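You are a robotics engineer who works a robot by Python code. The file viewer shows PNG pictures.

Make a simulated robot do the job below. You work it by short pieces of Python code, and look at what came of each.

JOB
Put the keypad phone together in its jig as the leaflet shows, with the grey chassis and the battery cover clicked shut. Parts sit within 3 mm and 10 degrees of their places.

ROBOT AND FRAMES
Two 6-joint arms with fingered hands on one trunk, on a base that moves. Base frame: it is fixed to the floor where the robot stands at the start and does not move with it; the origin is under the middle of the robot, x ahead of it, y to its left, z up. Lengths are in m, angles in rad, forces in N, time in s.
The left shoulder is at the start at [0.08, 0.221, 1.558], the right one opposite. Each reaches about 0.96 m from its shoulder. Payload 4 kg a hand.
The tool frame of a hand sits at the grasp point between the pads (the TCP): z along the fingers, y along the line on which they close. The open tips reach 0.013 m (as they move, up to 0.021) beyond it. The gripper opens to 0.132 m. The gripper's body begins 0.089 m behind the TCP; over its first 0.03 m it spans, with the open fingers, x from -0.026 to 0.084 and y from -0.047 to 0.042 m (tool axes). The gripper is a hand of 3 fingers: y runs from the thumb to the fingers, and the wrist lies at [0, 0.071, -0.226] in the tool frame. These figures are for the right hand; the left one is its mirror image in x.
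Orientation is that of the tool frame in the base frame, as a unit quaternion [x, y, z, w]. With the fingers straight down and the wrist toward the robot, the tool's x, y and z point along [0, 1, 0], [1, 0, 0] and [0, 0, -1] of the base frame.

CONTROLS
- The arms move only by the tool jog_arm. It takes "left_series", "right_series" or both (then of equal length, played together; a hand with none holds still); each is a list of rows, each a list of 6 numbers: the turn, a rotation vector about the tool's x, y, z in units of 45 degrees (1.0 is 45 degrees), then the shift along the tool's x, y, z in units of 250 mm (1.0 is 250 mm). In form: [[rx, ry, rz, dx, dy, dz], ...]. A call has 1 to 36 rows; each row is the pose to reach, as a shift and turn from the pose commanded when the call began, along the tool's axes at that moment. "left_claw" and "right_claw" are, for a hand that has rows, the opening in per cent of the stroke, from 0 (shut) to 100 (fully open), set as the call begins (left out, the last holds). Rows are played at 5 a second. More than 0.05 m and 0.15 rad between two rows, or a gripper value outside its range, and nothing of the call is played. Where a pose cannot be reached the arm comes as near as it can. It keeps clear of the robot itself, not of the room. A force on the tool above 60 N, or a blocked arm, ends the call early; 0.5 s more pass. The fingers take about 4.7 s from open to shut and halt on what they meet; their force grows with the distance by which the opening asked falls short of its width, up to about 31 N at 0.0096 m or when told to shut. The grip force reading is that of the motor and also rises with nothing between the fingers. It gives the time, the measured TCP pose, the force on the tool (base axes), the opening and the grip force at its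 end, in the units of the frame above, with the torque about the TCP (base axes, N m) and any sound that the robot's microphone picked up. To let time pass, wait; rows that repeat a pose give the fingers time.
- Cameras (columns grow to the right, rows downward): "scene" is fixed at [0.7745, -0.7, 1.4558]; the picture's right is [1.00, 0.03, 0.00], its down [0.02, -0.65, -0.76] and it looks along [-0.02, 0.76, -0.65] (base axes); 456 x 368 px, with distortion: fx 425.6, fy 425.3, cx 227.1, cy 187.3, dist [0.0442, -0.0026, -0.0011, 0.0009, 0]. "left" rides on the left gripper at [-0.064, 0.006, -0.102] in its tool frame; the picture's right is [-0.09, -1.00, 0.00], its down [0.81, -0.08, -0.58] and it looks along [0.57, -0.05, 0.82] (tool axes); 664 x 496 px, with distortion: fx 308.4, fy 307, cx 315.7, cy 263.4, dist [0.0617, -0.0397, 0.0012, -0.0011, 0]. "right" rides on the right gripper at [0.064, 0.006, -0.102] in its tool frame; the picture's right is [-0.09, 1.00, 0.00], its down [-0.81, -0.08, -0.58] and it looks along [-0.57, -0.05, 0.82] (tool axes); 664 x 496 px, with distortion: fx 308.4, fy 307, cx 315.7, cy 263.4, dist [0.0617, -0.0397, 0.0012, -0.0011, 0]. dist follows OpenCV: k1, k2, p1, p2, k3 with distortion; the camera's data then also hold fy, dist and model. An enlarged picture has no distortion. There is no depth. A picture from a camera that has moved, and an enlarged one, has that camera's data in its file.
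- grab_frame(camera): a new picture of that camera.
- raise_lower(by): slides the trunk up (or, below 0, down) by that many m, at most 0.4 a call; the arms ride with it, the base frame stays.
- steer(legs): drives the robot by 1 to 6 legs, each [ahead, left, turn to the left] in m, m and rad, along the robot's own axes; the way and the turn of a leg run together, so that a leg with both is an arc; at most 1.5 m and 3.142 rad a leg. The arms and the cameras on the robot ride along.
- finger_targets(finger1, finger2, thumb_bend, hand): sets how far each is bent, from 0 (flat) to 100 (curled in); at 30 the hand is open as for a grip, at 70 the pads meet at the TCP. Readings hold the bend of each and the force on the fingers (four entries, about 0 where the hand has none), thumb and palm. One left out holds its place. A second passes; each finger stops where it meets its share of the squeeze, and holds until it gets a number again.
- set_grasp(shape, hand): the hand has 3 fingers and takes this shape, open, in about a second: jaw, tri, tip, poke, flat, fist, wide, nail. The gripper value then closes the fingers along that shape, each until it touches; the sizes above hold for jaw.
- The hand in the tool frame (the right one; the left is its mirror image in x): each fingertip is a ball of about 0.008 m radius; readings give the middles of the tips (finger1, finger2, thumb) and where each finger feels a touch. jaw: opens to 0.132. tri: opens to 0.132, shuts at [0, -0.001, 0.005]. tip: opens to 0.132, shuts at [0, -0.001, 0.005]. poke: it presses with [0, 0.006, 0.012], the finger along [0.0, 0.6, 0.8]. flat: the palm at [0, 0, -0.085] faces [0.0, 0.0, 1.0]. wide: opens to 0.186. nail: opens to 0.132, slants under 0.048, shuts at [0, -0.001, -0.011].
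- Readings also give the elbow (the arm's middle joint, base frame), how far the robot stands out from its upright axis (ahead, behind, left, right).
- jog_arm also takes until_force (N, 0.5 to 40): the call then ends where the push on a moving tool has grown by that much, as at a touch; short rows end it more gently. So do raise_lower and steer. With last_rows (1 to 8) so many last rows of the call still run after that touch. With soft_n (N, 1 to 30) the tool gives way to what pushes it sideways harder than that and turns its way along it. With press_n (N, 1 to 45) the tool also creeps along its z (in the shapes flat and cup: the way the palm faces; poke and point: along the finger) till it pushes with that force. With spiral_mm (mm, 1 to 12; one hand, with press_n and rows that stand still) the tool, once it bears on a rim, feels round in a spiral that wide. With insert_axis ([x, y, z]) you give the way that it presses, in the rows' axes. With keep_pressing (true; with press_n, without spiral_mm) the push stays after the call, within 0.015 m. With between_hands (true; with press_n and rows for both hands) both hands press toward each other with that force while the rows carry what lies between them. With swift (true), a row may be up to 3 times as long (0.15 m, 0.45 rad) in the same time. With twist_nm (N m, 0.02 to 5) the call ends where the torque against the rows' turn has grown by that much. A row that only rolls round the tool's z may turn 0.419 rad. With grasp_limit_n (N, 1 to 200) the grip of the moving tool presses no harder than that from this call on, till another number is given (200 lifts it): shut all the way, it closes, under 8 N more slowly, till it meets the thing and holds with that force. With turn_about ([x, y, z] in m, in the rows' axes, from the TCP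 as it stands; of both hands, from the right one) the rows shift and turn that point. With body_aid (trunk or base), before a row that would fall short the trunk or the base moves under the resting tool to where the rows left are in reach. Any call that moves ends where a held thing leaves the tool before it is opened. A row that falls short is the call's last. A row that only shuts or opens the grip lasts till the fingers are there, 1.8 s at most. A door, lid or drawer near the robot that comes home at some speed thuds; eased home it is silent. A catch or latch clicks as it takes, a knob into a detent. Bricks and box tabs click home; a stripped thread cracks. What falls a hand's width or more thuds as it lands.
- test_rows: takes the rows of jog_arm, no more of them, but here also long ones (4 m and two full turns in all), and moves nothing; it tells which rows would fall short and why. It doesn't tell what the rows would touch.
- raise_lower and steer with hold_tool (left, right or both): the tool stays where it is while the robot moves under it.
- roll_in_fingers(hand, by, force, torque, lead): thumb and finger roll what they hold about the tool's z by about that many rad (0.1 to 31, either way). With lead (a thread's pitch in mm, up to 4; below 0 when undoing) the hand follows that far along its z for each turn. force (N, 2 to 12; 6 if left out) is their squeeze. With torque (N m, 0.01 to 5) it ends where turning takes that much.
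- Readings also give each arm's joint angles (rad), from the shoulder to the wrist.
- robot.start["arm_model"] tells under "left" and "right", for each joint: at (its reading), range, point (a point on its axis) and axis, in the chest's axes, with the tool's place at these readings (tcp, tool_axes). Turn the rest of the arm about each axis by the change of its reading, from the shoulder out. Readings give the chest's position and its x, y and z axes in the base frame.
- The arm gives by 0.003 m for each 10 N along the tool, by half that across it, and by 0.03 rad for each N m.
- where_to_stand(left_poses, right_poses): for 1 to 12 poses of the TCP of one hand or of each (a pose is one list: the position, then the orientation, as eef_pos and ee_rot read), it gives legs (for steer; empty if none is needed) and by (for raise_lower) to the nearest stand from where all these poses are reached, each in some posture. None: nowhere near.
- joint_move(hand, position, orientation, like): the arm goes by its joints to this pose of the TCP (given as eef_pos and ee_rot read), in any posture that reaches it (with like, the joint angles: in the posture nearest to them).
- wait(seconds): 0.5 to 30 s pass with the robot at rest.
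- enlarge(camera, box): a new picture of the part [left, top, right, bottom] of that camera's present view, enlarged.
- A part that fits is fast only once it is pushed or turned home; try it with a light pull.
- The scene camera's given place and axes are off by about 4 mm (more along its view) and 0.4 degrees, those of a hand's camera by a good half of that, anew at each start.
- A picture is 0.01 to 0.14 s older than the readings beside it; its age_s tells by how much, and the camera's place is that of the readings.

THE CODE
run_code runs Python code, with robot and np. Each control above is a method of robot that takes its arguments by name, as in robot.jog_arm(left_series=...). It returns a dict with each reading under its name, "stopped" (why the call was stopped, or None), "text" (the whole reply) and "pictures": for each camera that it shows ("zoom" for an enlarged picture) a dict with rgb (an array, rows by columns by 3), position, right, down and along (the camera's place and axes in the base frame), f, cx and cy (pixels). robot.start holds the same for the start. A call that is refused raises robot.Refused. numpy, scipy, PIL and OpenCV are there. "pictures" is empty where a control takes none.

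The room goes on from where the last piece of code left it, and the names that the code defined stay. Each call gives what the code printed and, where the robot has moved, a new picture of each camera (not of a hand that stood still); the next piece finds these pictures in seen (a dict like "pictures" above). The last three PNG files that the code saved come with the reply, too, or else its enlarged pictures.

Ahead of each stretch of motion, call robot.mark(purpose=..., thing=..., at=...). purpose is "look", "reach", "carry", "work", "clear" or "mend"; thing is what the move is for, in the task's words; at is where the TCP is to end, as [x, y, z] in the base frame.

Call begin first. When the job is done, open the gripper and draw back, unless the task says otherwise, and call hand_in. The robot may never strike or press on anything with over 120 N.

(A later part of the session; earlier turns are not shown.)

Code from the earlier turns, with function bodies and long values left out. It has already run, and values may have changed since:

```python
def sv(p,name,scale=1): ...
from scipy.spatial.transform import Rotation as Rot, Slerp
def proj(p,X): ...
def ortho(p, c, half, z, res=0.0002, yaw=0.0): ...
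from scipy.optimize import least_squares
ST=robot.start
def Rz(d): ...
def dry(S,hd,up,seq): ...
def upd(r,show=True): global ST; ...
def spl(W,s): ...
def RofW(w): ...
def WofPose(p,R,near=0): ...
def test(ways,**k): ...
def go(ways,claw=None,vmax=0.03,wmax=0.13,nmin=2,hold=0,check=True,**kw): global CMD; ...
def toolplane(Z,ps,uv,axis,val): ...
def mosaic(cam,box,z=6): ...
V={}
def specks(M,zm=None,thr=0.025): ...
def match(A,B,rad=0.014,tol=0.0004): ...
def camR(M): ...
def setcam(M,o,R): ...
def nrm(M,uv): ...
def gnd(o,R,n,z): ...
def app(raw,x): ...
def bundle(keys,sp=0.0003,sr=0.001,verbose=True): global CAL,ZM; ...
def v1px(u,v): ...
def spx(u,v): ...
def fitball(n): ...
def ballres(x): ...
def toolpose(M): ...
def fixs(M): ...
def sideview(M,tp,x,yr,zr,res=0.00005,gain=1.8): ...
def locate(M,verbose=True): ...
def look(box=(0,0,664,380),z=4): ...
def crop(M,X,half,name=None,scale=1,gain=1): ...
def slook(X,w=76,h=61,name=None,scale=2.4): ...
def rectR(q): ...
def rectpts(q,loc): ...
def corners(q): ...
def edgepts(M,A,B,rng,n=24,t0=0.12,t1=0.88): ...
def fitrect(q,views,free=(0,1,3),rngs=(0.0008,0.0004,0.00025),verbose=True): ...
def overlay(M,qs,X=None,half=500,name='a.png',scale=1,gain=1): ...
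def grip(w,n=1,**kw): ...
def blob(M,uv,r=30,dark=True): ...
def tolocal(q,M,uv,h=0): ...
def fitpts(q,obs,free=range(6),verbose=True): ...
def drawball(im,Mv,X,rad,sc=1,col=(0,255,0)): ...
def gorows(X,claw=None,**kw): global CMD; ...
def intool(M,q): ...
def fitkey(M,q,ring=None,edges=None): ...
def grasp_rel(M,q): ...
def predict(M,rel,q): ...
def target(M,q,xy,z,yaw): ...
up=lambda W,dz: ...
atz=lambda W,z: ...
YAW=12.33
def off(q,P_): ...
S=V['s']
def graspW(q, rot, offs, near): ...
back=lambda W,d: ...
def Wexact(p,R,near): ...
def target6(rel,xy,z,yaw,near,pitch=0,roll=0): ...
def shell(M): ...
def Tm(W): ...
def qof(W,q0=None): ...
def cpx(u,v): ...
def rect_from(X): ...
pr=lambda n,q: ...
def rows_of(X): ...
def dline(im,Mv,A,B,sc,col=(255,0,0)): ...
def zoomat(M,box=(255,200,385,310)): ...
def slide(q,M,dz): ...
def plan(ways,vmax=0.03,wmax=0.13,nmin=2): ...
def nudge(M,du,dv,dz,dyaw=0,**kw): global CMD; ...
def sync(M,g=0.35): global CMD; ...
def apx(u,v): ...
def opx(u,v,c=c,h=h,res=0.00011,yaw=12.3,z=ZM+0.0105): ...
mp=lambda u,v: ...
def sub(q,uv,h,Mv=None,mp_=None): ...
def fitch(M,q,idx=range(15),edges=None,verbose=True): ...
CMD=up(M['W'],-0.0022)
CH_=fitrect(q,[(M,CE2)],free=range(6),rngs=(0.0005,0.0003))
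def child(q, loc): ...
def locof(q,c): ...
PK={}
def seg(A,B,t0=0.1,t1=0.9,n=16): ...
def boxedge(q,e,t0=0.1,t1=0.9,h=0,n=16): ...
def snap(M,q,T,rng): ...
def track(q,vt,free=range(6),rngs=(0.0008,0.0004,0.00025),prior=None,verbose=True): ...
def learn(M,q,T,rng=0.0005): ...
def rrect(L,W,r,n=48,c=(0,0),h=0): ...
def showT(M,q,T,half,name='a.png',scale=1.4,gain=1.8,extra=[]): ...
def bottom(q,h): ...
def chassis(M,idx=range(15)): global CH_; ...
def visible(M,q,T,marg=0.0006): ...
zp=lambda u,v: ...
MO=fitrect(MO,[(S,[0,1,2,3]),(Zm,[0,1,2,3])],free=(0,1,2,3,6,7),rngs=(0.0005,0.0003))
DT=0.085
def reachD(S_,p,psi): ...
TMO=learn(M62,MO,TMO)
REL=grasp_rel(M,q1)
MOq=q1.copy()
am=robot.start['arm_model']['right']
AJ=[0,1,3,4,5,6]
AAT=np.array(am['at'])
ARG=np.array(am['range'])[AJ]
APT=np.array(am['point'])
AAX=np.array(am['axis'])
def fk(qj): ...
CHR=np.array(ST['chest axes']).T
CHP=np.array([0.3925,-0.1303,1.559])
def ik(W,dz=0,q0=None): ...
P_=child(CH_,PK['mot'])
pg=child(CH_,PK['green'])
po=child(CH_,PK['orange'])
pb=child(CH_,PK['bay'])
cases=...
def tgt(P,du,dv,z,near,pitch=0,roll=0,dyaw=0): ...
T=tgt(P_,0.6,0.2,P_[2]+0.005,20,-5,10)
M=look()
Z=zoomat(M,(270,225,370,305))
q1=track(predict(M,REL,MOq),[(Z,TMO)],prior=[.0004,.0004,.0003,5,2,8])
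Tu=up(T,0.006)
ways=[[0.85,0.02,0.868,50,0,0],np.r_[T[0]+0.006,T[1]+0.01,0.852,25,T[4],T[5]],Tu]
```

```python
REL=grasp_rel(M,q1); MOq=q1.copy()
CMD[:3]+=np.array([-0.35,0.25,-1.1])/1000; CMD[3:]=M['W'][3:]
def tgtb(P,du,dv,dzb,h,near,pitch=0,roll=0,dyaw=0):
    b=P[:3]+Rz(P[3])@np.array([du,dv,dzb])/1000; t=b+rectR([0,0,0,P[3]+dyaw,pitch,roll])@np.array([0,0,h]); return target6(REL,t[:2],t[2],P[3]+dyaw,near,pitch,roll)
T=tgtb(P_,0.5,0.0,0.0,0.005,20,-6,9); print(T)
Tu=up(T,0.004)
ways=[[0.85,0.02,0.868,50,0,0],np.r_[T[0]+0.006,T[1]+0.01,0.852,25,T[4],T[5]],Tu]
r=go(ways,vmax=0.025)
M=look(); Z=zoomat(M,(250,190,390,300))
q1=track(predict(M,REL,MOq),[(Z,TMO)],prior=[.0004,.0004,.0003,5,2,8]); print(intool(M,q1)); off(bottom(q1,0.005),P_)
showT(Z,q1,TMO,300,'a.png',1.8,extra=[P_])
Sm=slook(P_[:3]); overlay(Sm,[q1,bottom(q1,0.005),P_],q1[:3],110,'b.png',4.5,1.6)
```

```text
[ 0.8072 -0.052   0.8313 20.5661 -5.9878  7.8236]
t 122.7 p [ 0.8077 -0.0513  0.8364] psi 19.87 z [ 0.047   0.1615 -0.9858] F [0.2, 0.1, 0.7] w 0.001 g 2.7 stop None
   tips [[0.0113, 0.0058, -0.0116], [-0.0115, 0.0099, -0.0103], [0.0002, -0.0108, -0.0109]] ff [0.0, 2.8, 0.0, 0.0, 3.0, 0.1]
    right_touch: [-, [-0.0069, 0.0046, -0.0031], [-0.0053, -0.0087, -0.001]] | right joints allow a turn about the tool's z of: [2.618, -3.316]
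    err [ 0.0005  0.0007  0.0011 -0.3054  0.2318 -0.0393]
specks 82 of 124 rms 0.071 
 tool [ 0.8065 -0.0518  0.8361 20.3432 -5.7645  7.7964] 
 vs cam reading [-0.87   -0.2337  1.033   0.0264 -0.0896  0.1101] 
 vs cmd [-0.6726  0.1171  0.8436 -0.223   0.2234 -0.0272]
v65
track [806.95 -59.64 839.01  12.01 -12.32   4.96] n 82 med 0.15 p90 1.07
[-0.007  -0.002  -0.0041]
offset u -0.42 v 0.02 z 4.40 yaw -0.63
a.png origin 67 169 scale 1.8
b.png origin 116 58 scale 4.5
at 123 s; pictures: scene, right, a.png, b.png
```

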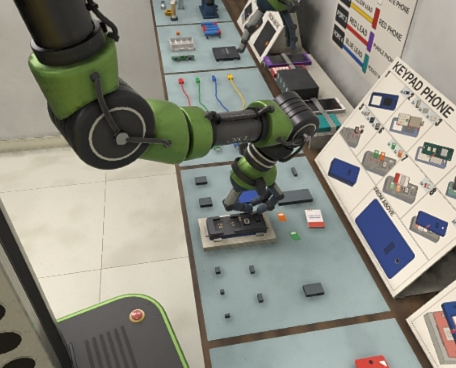

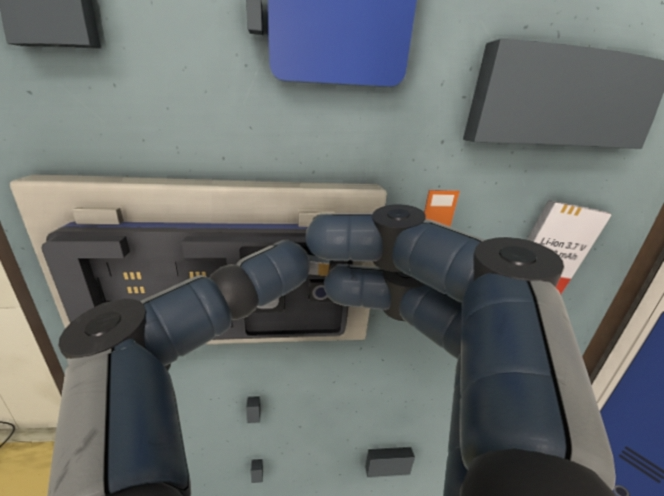

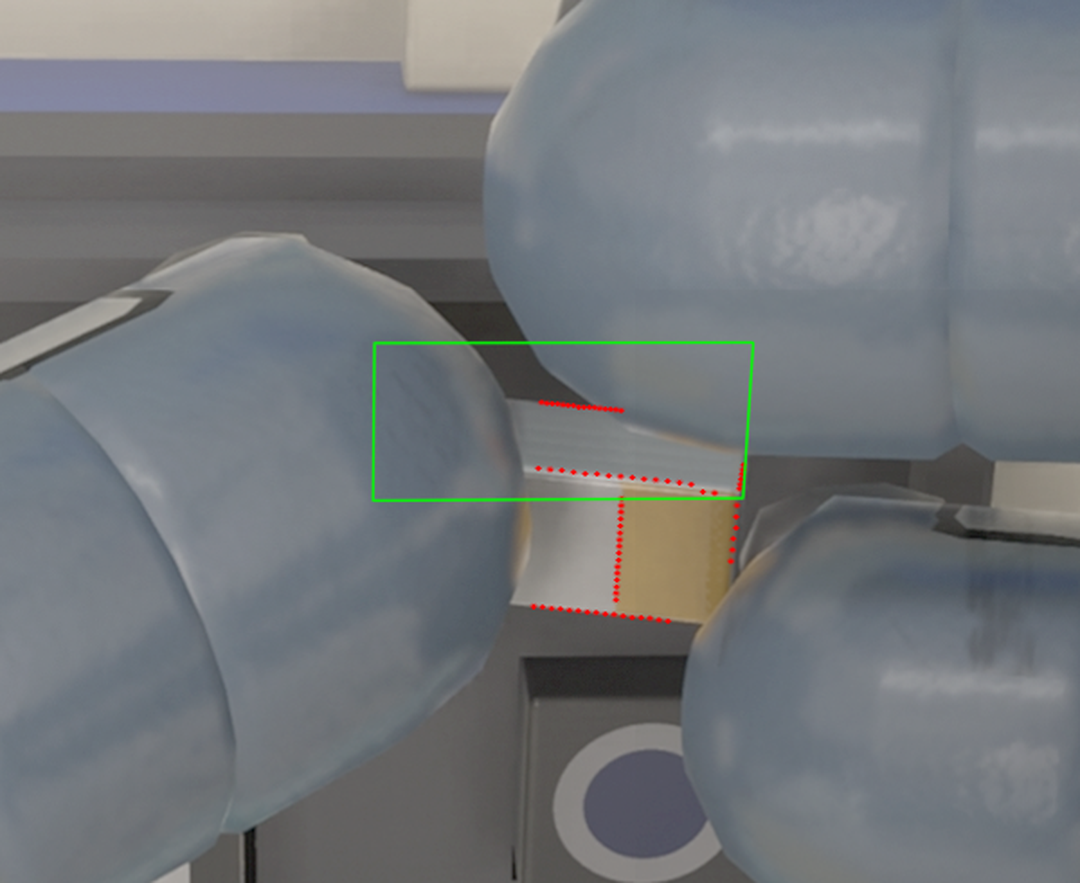

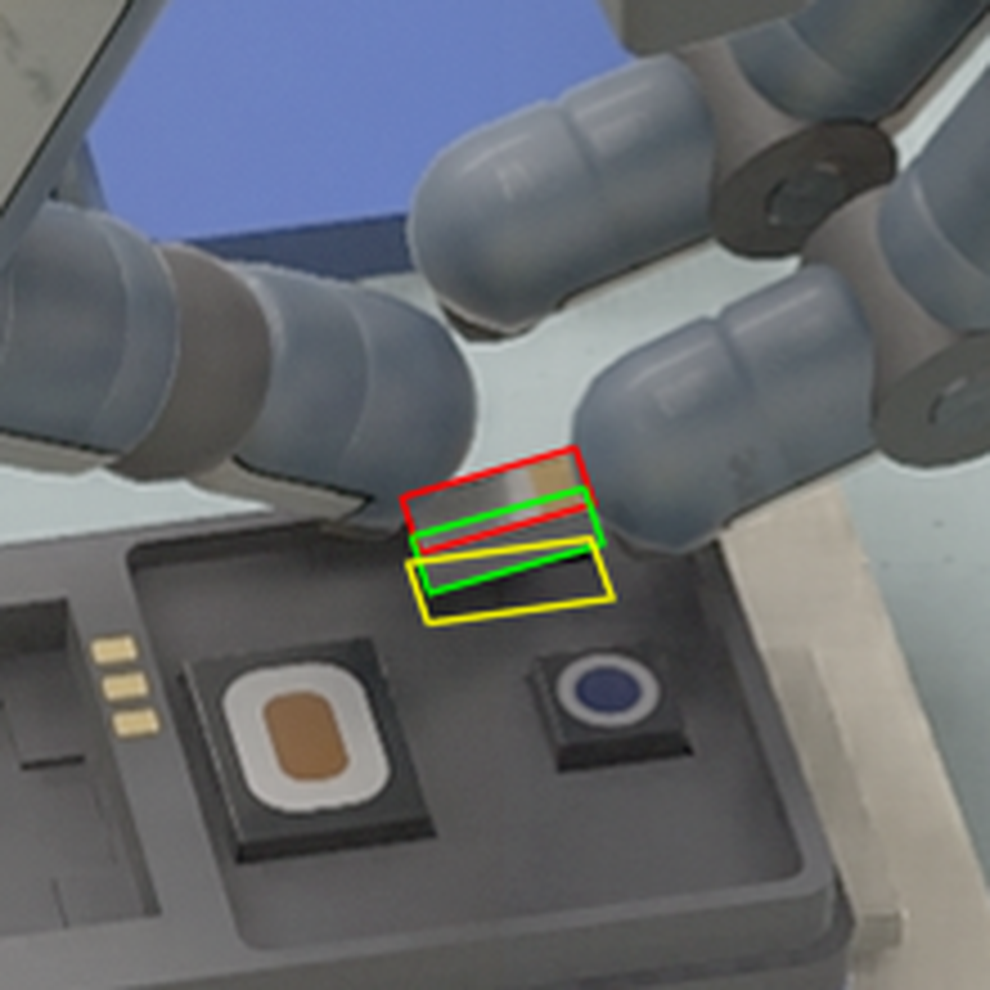

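```python
CHs=CH_.copy(); chassis(M,range(6)); CH_=CHs.copy()
REL=grasp_rel(M,q1); MOq=q1.copy(); sync(M,0.5)
T=tgtb(P_,0.5,0.05,0.6,0.005,20,-11.5,8.5); print(T)
r=go([T],vmax=0.003,nmin=5)
M=look(); Z=zoomat(M,(250,190,390,300))
q1=track(predict(M,REL,MOq),[(Z,TMO)],prior=[.0004,.0004,.0003,5,2,8]); print(intool(M,q1)); off(bottom(q1,0.005),P_)
showT(Z,q1,TMO,300,'a.png',1.8,extra=[P_])
Sm=slook(P_[:3]); overlay(Sm,[q1,bottom(q1,0.005),P_],q1[:3],110,'b.png',4.5,1.6); crop(Sm,q1[:3],110,'c.png',4.5,1.8)
```

```text
fitpts [770.95 -83.54 832.79  12.67   0.     0.   115.79  48.22] rms px 0.10
offset u -0.06 v 0.03 z 0.00 yaw 0.04
[ 0.8073 -0.0518  0.8327 21.5028 -5.4627 11.3508]
t 124.0 p [ 0.8075 -0.0503  0.8333] psi 20.76 z [ 0.0212  0.2142 -0.9766] F [0.7, -0.3, -0.9] w 0.0009 g 3.0 stop None
   tips [[0.0113, 0.0058, -0.0116], [-0.0115, 0.0099, -0.0103], [0.0002, -0.0108, -0.0109]] ff [0.0, 3.6, 0.0, 0.0, 3.8, 0.0]
    right_touch: [-, [-0.0069, 0.0052, -0.0031], [-0.0049, -0.009, -0.001]] | right joints allow a turn about the tool's z of: [2.618, -3.142]
    err [ 0.0002  0.0015  0.0006 -0.1934 -0.1734 -0.2701]
specks 80 of 124 rms 0.071 
 tool [ 0.8073 -0.0507  0.8335 21.3359 -5.5958 11.1783] 
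 vs cam reading [-1.1071 -0.4352  1.7513 -0.0498  0.0633  0.0717] 
 vs cmd [ 0.0151  1.0585  0.7184 -0.1669 -0.1331 -0.1725]
v66
track [807.77 -58.72 835.87  12.39 -12.88   8.54] n 82 med 0.21 p90 1.55
[-0.007  -0.0022 -0.0041]
offset u 0.62 v 1.06 z 1.31 yaw -0.24
a.png origin 63 169 scale 1.8
b.png origin 118 63 scale 4.5
c.png origin 118 63 scale 4.5
at 124 s; pictures: scene, right, a.png, b.png, c.png
```

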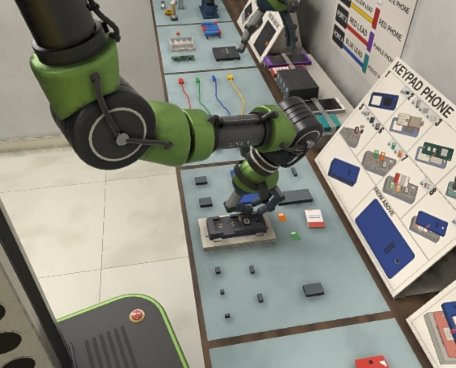

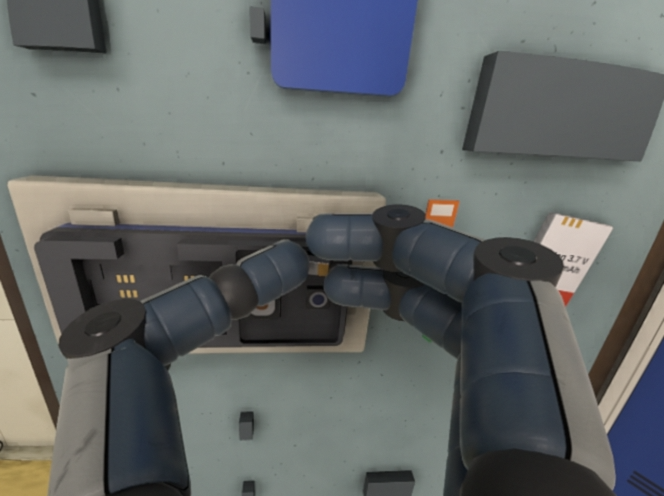

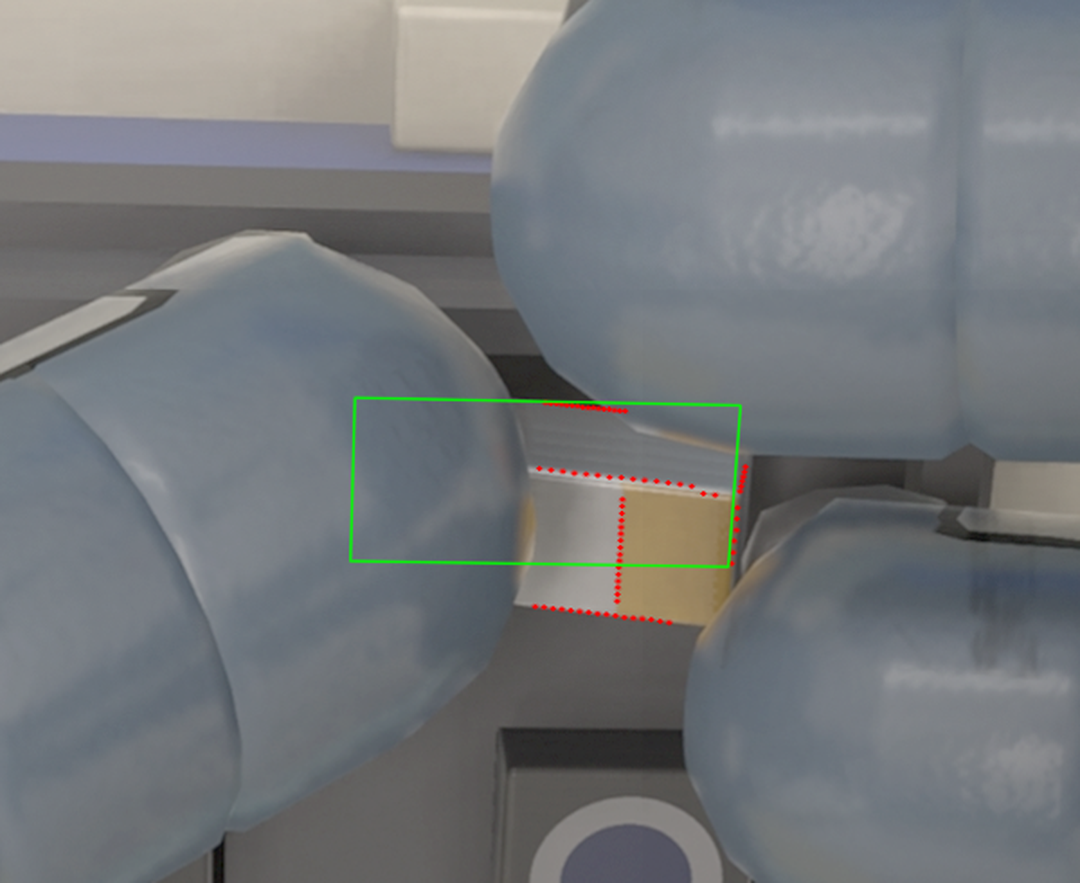

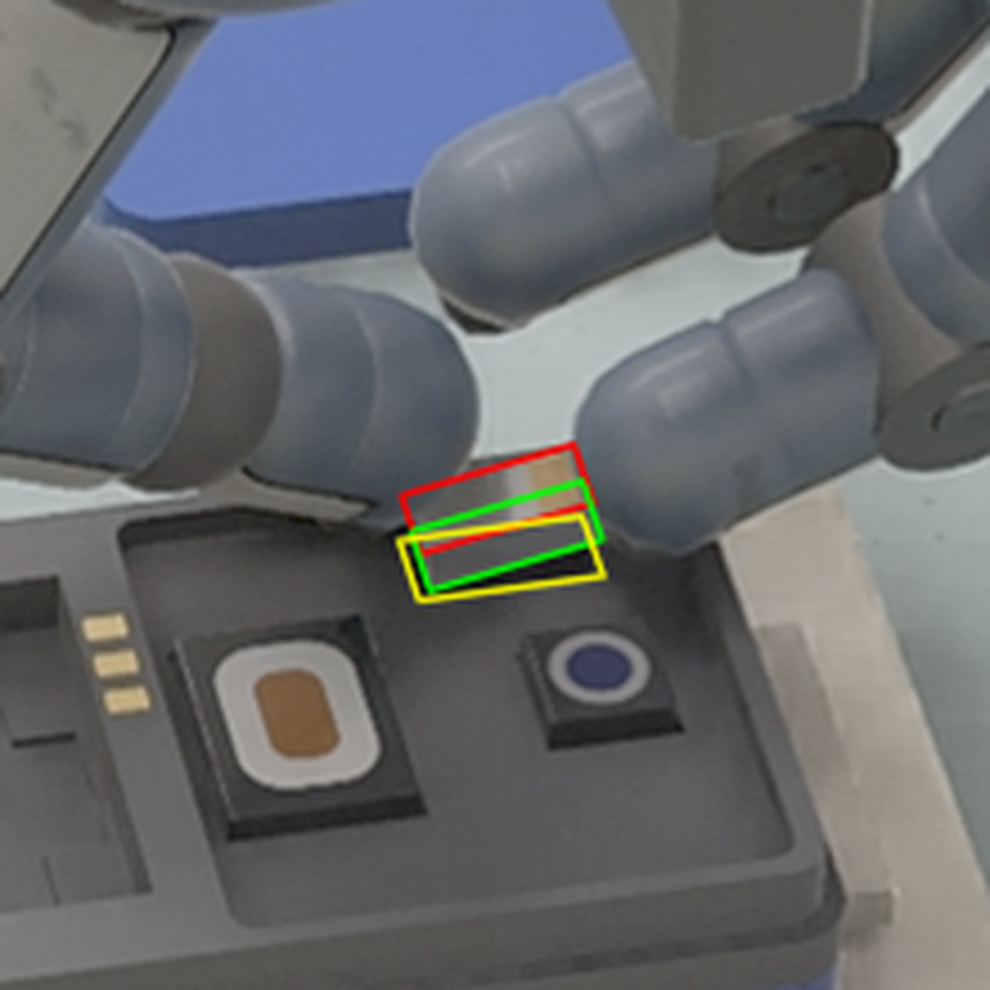

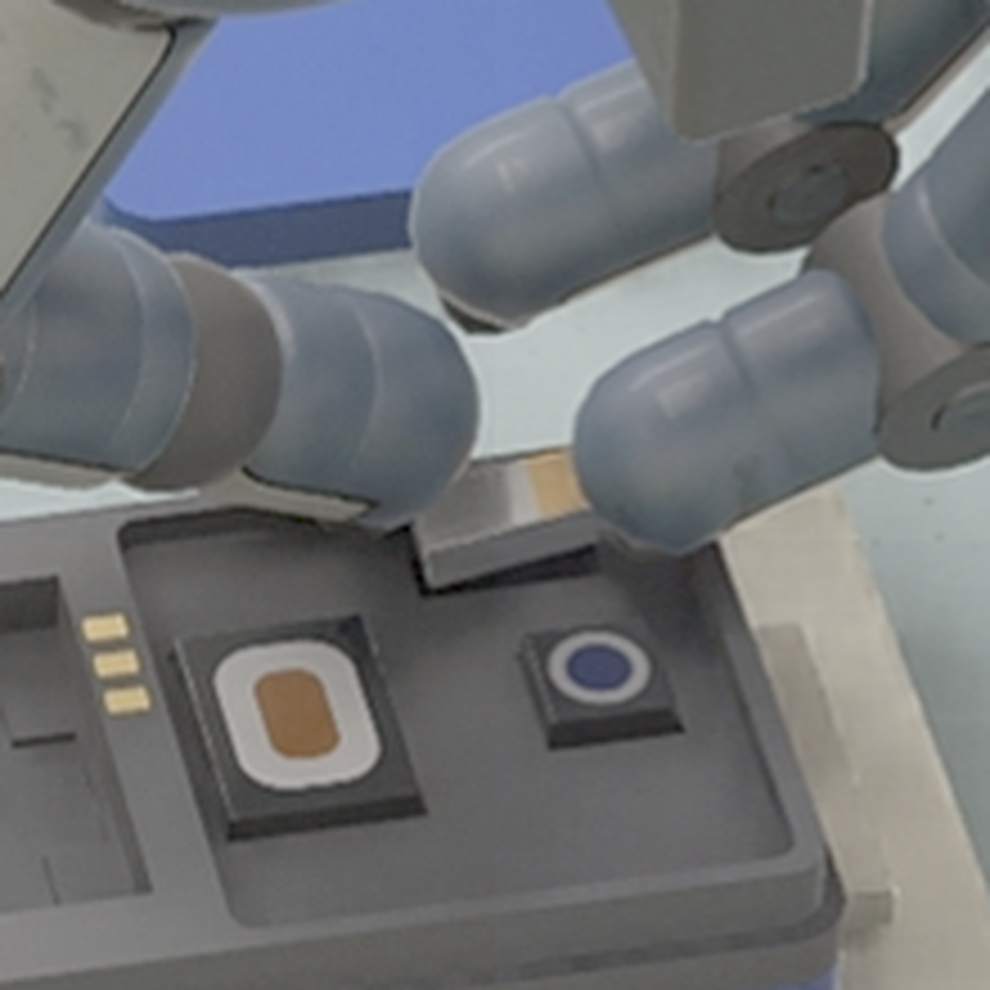

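```python
REL=grasp_rel(M,q1); MOq=q1.copy()
r=nudge(M,-0.2,-0.85,-0.6)
M=look(); Z=zoomat(M,(250,190,390,300))
q1=track(predict(M,REL,MOq),[(Z,TMO)],prior=[.0004,.0004,.0003,5,2,8]); print(intool(M,q1)); off(bottom(q1,0.005),P_)
showT(Z,q1,TMO,300,'a.png',1.8,extra=[P_])
Sm=slook(P_[:3]); crop(Sm,q1[:3],110,'c.png',4.5,1.8)
```

```text
t 125.0 p [ 0.8074 -0.0516  0.8341] psi 20.60 z [ 0.0215  0.2143 -0.9765] F [-0.1, 0.5, 0.5] w 0.001 g 3.0 stop None
   tips [[0.0113, 0.0058, -0.0116], [-0.0115, 0.0099, -0.0103], [0.0002, -0.0108, -0.0109]] ff [0.1, 3.4, 0.0, 0.0, 3.7, 0.0]
    right_touch: [-, [-0.007, 0.0048, -0.0033], [-0.0049, -0.0092, -0.0008]] | right joints allow a turn about the tool's z of: [2.618, -3.142]
    err [ 0.0001 -0.      0.0012 -0.1867 -0.0262 -0.0869]
specks 84 of 127 rms 0.073 
 tool [ 0.8072 -0.0516  0.8332 21.3246 -5.588  11.1465] 
 vs cam reading [-1.8339  0.2701  0.0598 -0.0331  0.0211  0.0696] 
 vs cmd [-0.0991 -0.0204  0.327  -0.0114  0.0078 -0.0318]
v67
track [807.79 -59.58 835.6   12.32 -12.93   8.4 ] n 82 med 0.18 p90 1.72
[-0.007  -0.0021 -0.0041]
offset u 0.46 v 0.19 z 1.04 yaw -0.31
a.png origin 66 169 scale 1.8
c.png origin 118 65 scale 4.5
at 125 s; pictures: scene, a.png, c.png
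```

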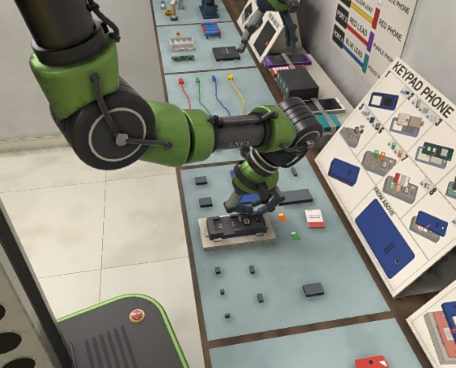

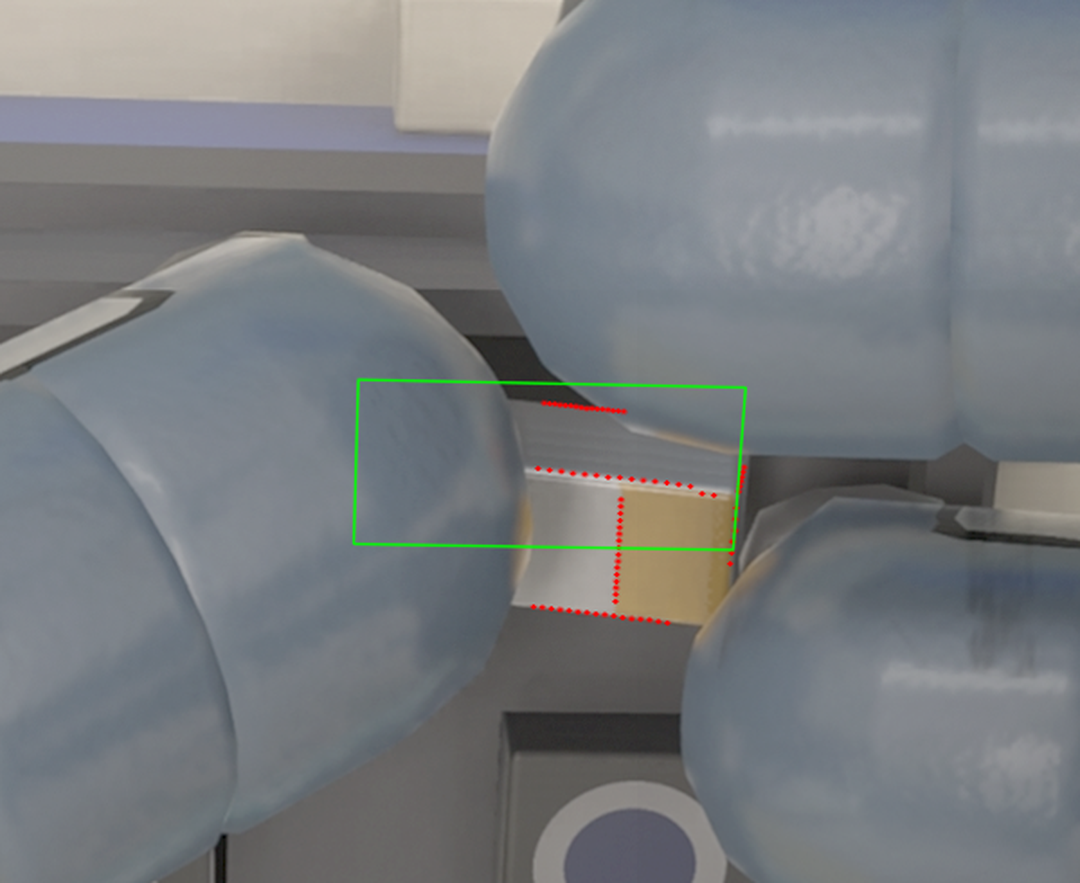

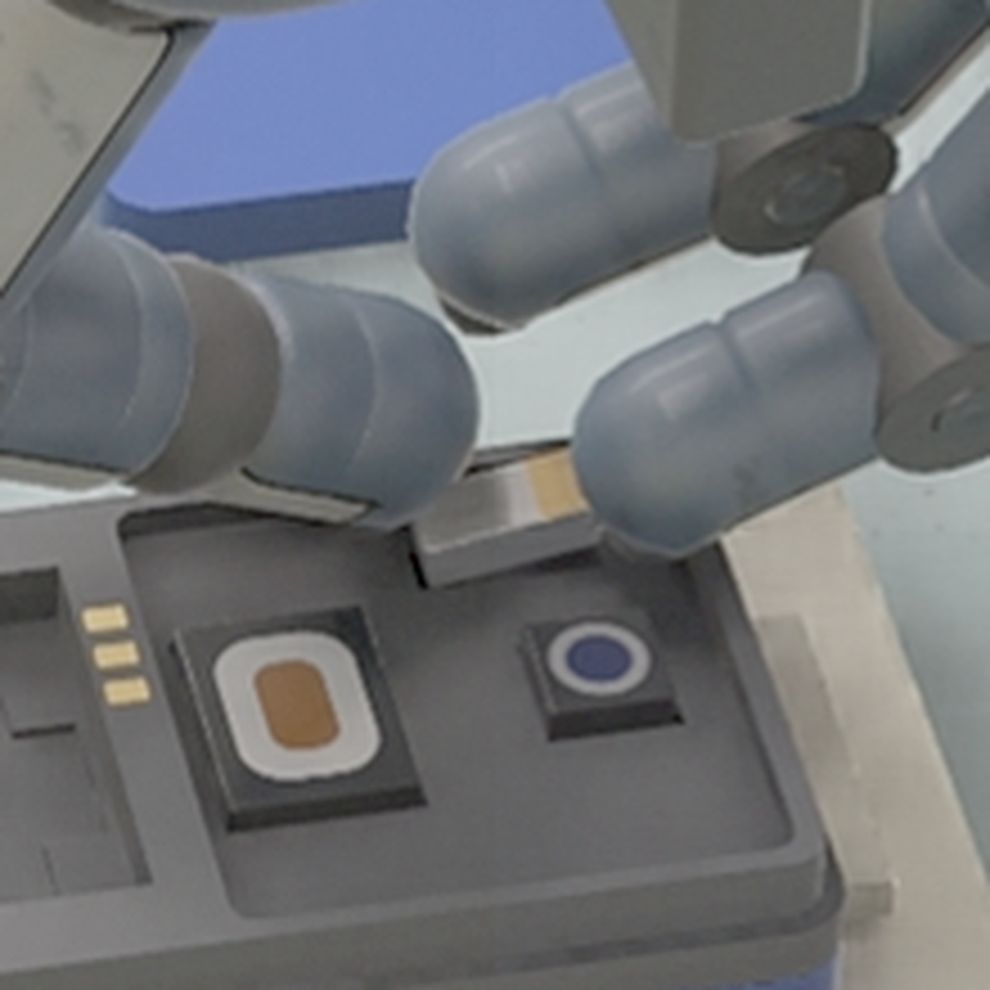

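```python
robot.mark(purpose='clear',thing='vibration motor',at=[float(a) for a in CMD[:3]])
r=grip(0.013)
M=look(); Z=zoomat(M,(250,190,390,300))
overlay(Z,[P_],P_[:3],300,'a.png',1.8,1.8)
Sm=slook(P_[:3]); crop(Sm,q1[:3],110,'c.png',4.5,1.8)
```

```text
t 126.1 p [ 0.8074 -0.0516  0.8342] psi 20.76 z [ 0.0212  0.2142 -0.9766] F [0.3, -1.1, 0.5] w 0.0126 g 0.1 stop None
   tips [[0.0118, 0.0139, -0.0107], [-0.0119, 0.0152, -0.0106], [0.0001, -0.0164, -0.0119]] ff [0.0, 0.0, 0.0, 0.1, 0.0, 0.0]
    right_mean force: [0.08, 0.25, 0.31] | right joints allow a turn about the tool's z of: [2.618, -3.142]
specks 76 of 116 rms 0.075 
 tool [ 0.8072 -0.0516  0.8333 21.3214 -5.5796 11.157 ] 
 vs cam reading [-1.8252  0.2591  0.0917 -0.0411  0.0358  0.0791] 
 vs cmd [-0.077  -0.0237  0.4586 -0.0145  0.0162 -0.0213]
v68
a.png origin 69 126 scale 1.8
c.png origin 118 65 scale 4.5
at 126 s; pictures: scene, right, a.png, c.png
```

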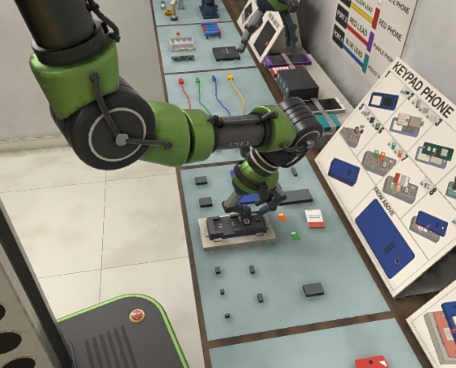

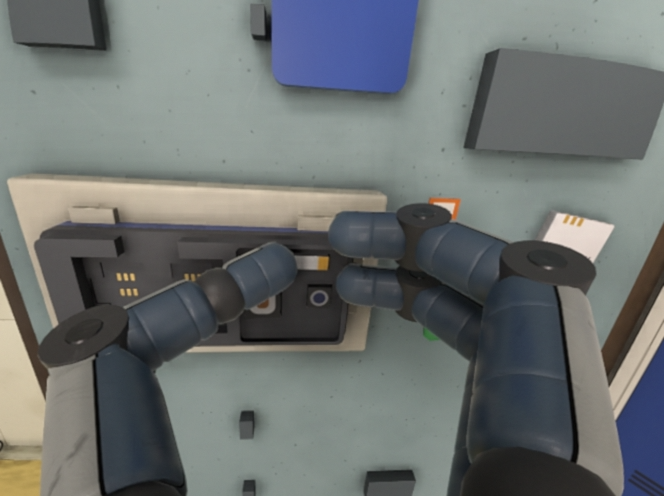

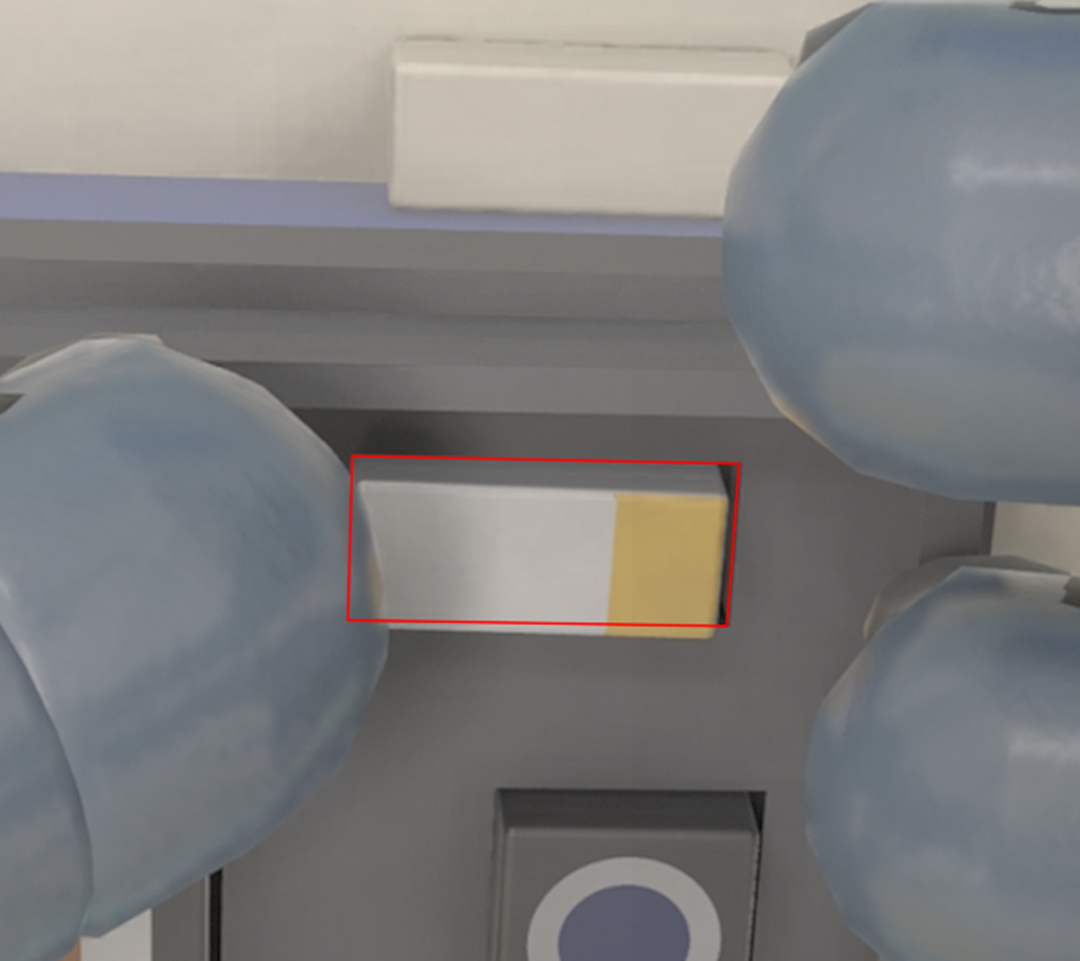

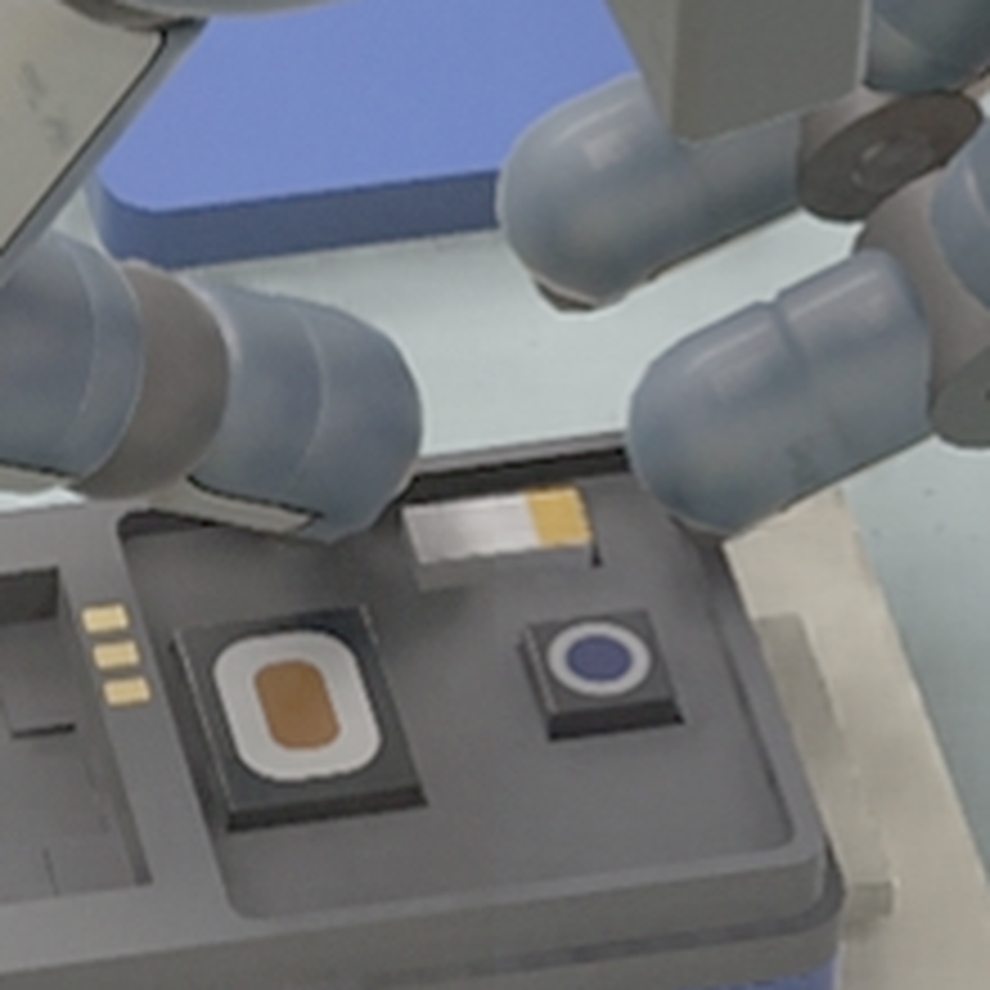

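```python
q=MO.copy(); q[:3]=P_[:3]+[0,0,0.002]; q[3]=P_[3]
q=fitrect(q,[(Z,[0,(1,0.1,0.8),3]),(Sm,[0,1,2,3])],free=(0,1,2,3,4)); off(q,P_)
im=np.concatenate([ortho(S,(0.892,-0.093),0.022,0.803,0.00008),ortho(S,(0.869,-0.039),0.022,0.803,0.00008),ortho(V['v59'],(0.869,-0.039),0.022,0.803,0.00008)],1); sv(im,'a.png')
Lz=mosaic('scene',(330,90,456,250)); sv(Lz,'b.png',1.3)
print(list(V.keys()))
```

```text
fit [807.87 -58.73 832.21  11.45   0.21   0.    13.92   5.83] res px [(0, 24, 0.2), (1, 24, 0.4), (3, 24, 0.5), (0, 24, 0.3), (1, 24, 0.3), (2, 24, 0.0), (3, 24, 0.2)]
offset u -0.39 v 0.28 z 2.47 yaw -1.18
['s', 'v0', 'v1', 'v2', 'v3', 'v4', 'v5', 'v6', 'v7', 'v8', 'v9', 'v10', 'v11', 'v12', 'v13', 'v14', 'v15', 'v16', 'v17', 'v18', 'v19', 'v20', 'v21', 'v22', 'v23', 'v24', 'v25', 'v26', 'v27', 'v28', 'v29', 'v30', 'v31', 'v32', 'v33', 'v34', 'v35', 'v36', 'v37', 'v38', 'v39', 'v40', 'v41', 'v42', 'v43', 'v44', 'v45', 'v46', 'v47', 'v48', 'v49', 'v50', 'v51', 'v52', 'v53', 'v54', 'v55', 'v56', 'v57', 'v58', 'v59', 'v60', 'v61', 'v62', 'v63', 'v64', 'v65', 'v66', 'v67', 'v68']
at 126 s; pictures: a.png, b.png
```

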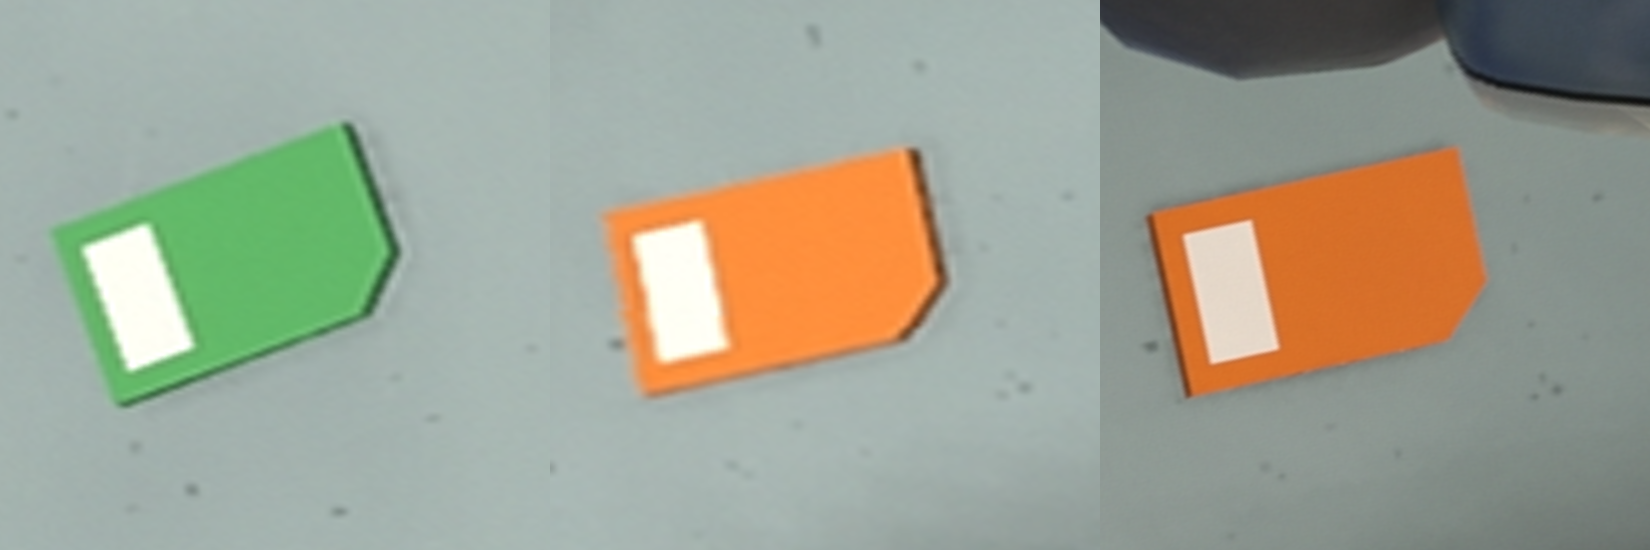

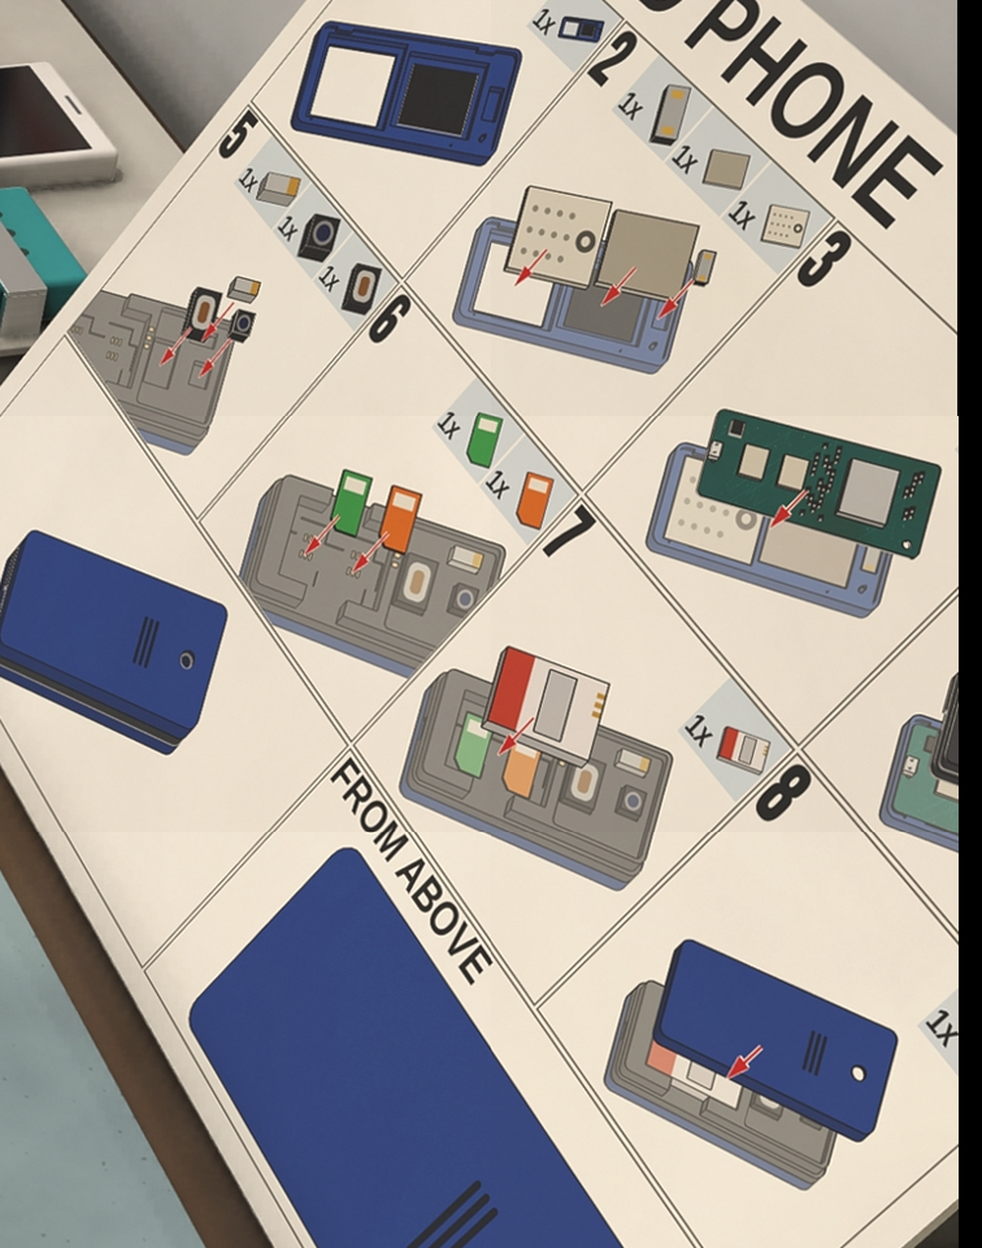

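```python
SG=np.array([0.893,-0.090,0.803,20.5,0,0,0.015,0.025]); SO=np.array([0.8692,-0.0352,0.803,12,0,0,0.015,0.025])
def seenin(q,col):
    out=[]
    for k,v in V.items():
        if k=='s': continue
        uv=proj(v,rectpts(q,np.array([[a,b,0] for a in (-.0065,0,.0065) for b in (-.008,0,.0118)])))
        h,w=v['rgb'].shape[:2]
        if (uv<5).any() or (uv[:,0]>w-5).any() or (uv[:,1]>h-5).any(): continue
        px=v['rgb'][uv[:,1].astype(int),uv[:,0].astype(int)].astype(float)
        ok=(px[:,1]>px[:,0]*1.3)&(px[:,1]>px[:,2]*1.3) if col=='g' else (px[:,0]>px[:,2]*2)
        if ok.all(): out.append(k)
    return out
kg,ko=seenin(SG,'g'),seenin(SO,'o'); print(kg,ko)
im=np.concatenate([ortho(V[k],SG[:2],0.018,0.803,0.0001) for k in kg[-4:]],1); sv(im,'a.png')
im=np.concatenate([ortho(V[k],SO[:2],0.018,0.803,0.0001) for k in ko[-4:]],1); sv(im,'b.png')
```

```text
['v25', 'v32', 'v41', 'v42', 'v45', 'v46', 'v50', 'v51', 'v52', 'v56', 'v57', 'v58'] ['v32', 'v36', 'v41', 'v42', 'v43', 'v44', 'v45', 'v46', 'v47', 'v59', 'v64']
at 126 s; pictures: a.png, b.png
```

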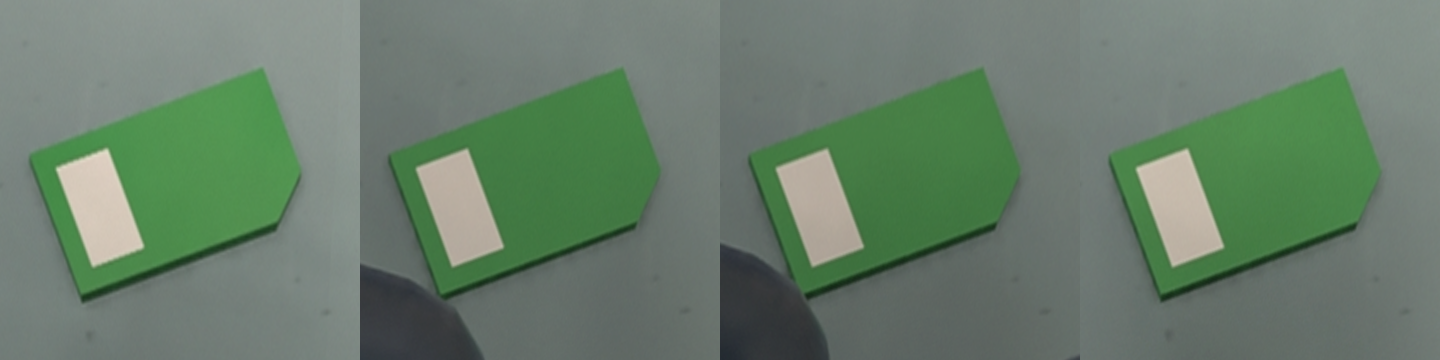

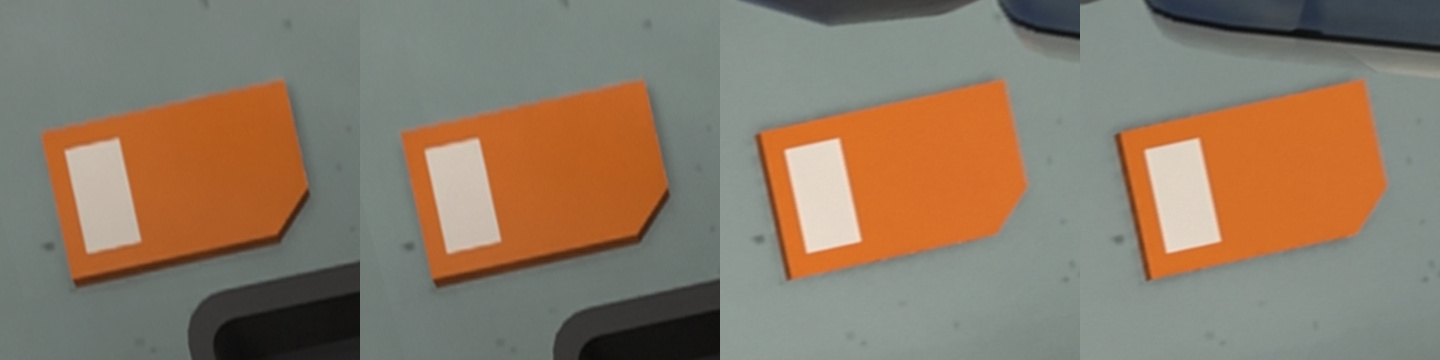

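```python
SG[:2]+=[-0.0001,0.0008]; SO[:2]+=[0,0.0002]
SG=fitrect(SG,[(V['v58'],[0,(1,.1,.65),3]),(V['v52'],[0,(1,.1,.65),3]),(S,[0,3])],free=(0,1,3))
SO=fitrect(SO,[(V['v59'],[0,(1,.1,.65),(2,.22,.9)]),(V['v64'],[0,(1,.1,.65),(2,.22,.9)]),(V['v46'],[0,3]),(S,[0,3])],free=(0,1,2,3,6,7))
overlay(V['v58'],[SG],None,150,'a.png',3); overlay(V['v59'],[SO],None,100,'b.png',4)
sv(ortho(S,(0.88,-0.04),(0.11,0.13),0.803,0.00025,np.radians(0)),'c.png')
print(Rz(-YAW)@(SG[:3]-CH_[:3]),Rz(-YAW)@(SO[:3]-CH_[:3]))
```

```text
fit [892.94 -89.16 803.    20.35   0.     0.    15.    25.  ] res px [(0, 24, 0.1), (1, 24, 0.1), (3, 24, 0.5), (0, 24, 0.1), (1, 24, 0.1), (3, 24, 1.4), (0, 24, 0.3), (3, 24, 0.2)]
fit [869.33 -34.97 802.98  12.25   0.     0.    15.01  24.95] res px [(0, 24, 0.0), (1, 24, 0.0), (2, 24, 0.0), (0, 24, 0.0), (1, 24, 0.0), (2, 24, 0.0), (0, 24, 0.0), (3, 24, 0.0), (0, 24, 0.2), (3, 24, 0.1)]
a.png origin 1092 1131 scale 3
b.png origin 643 943 scale 4
[ 0.1179 -0.0315 -0.0298] [ 0.1064  0.0265 -0.0298]
at 126 s; pictures: a.png, b.png, c.png
```

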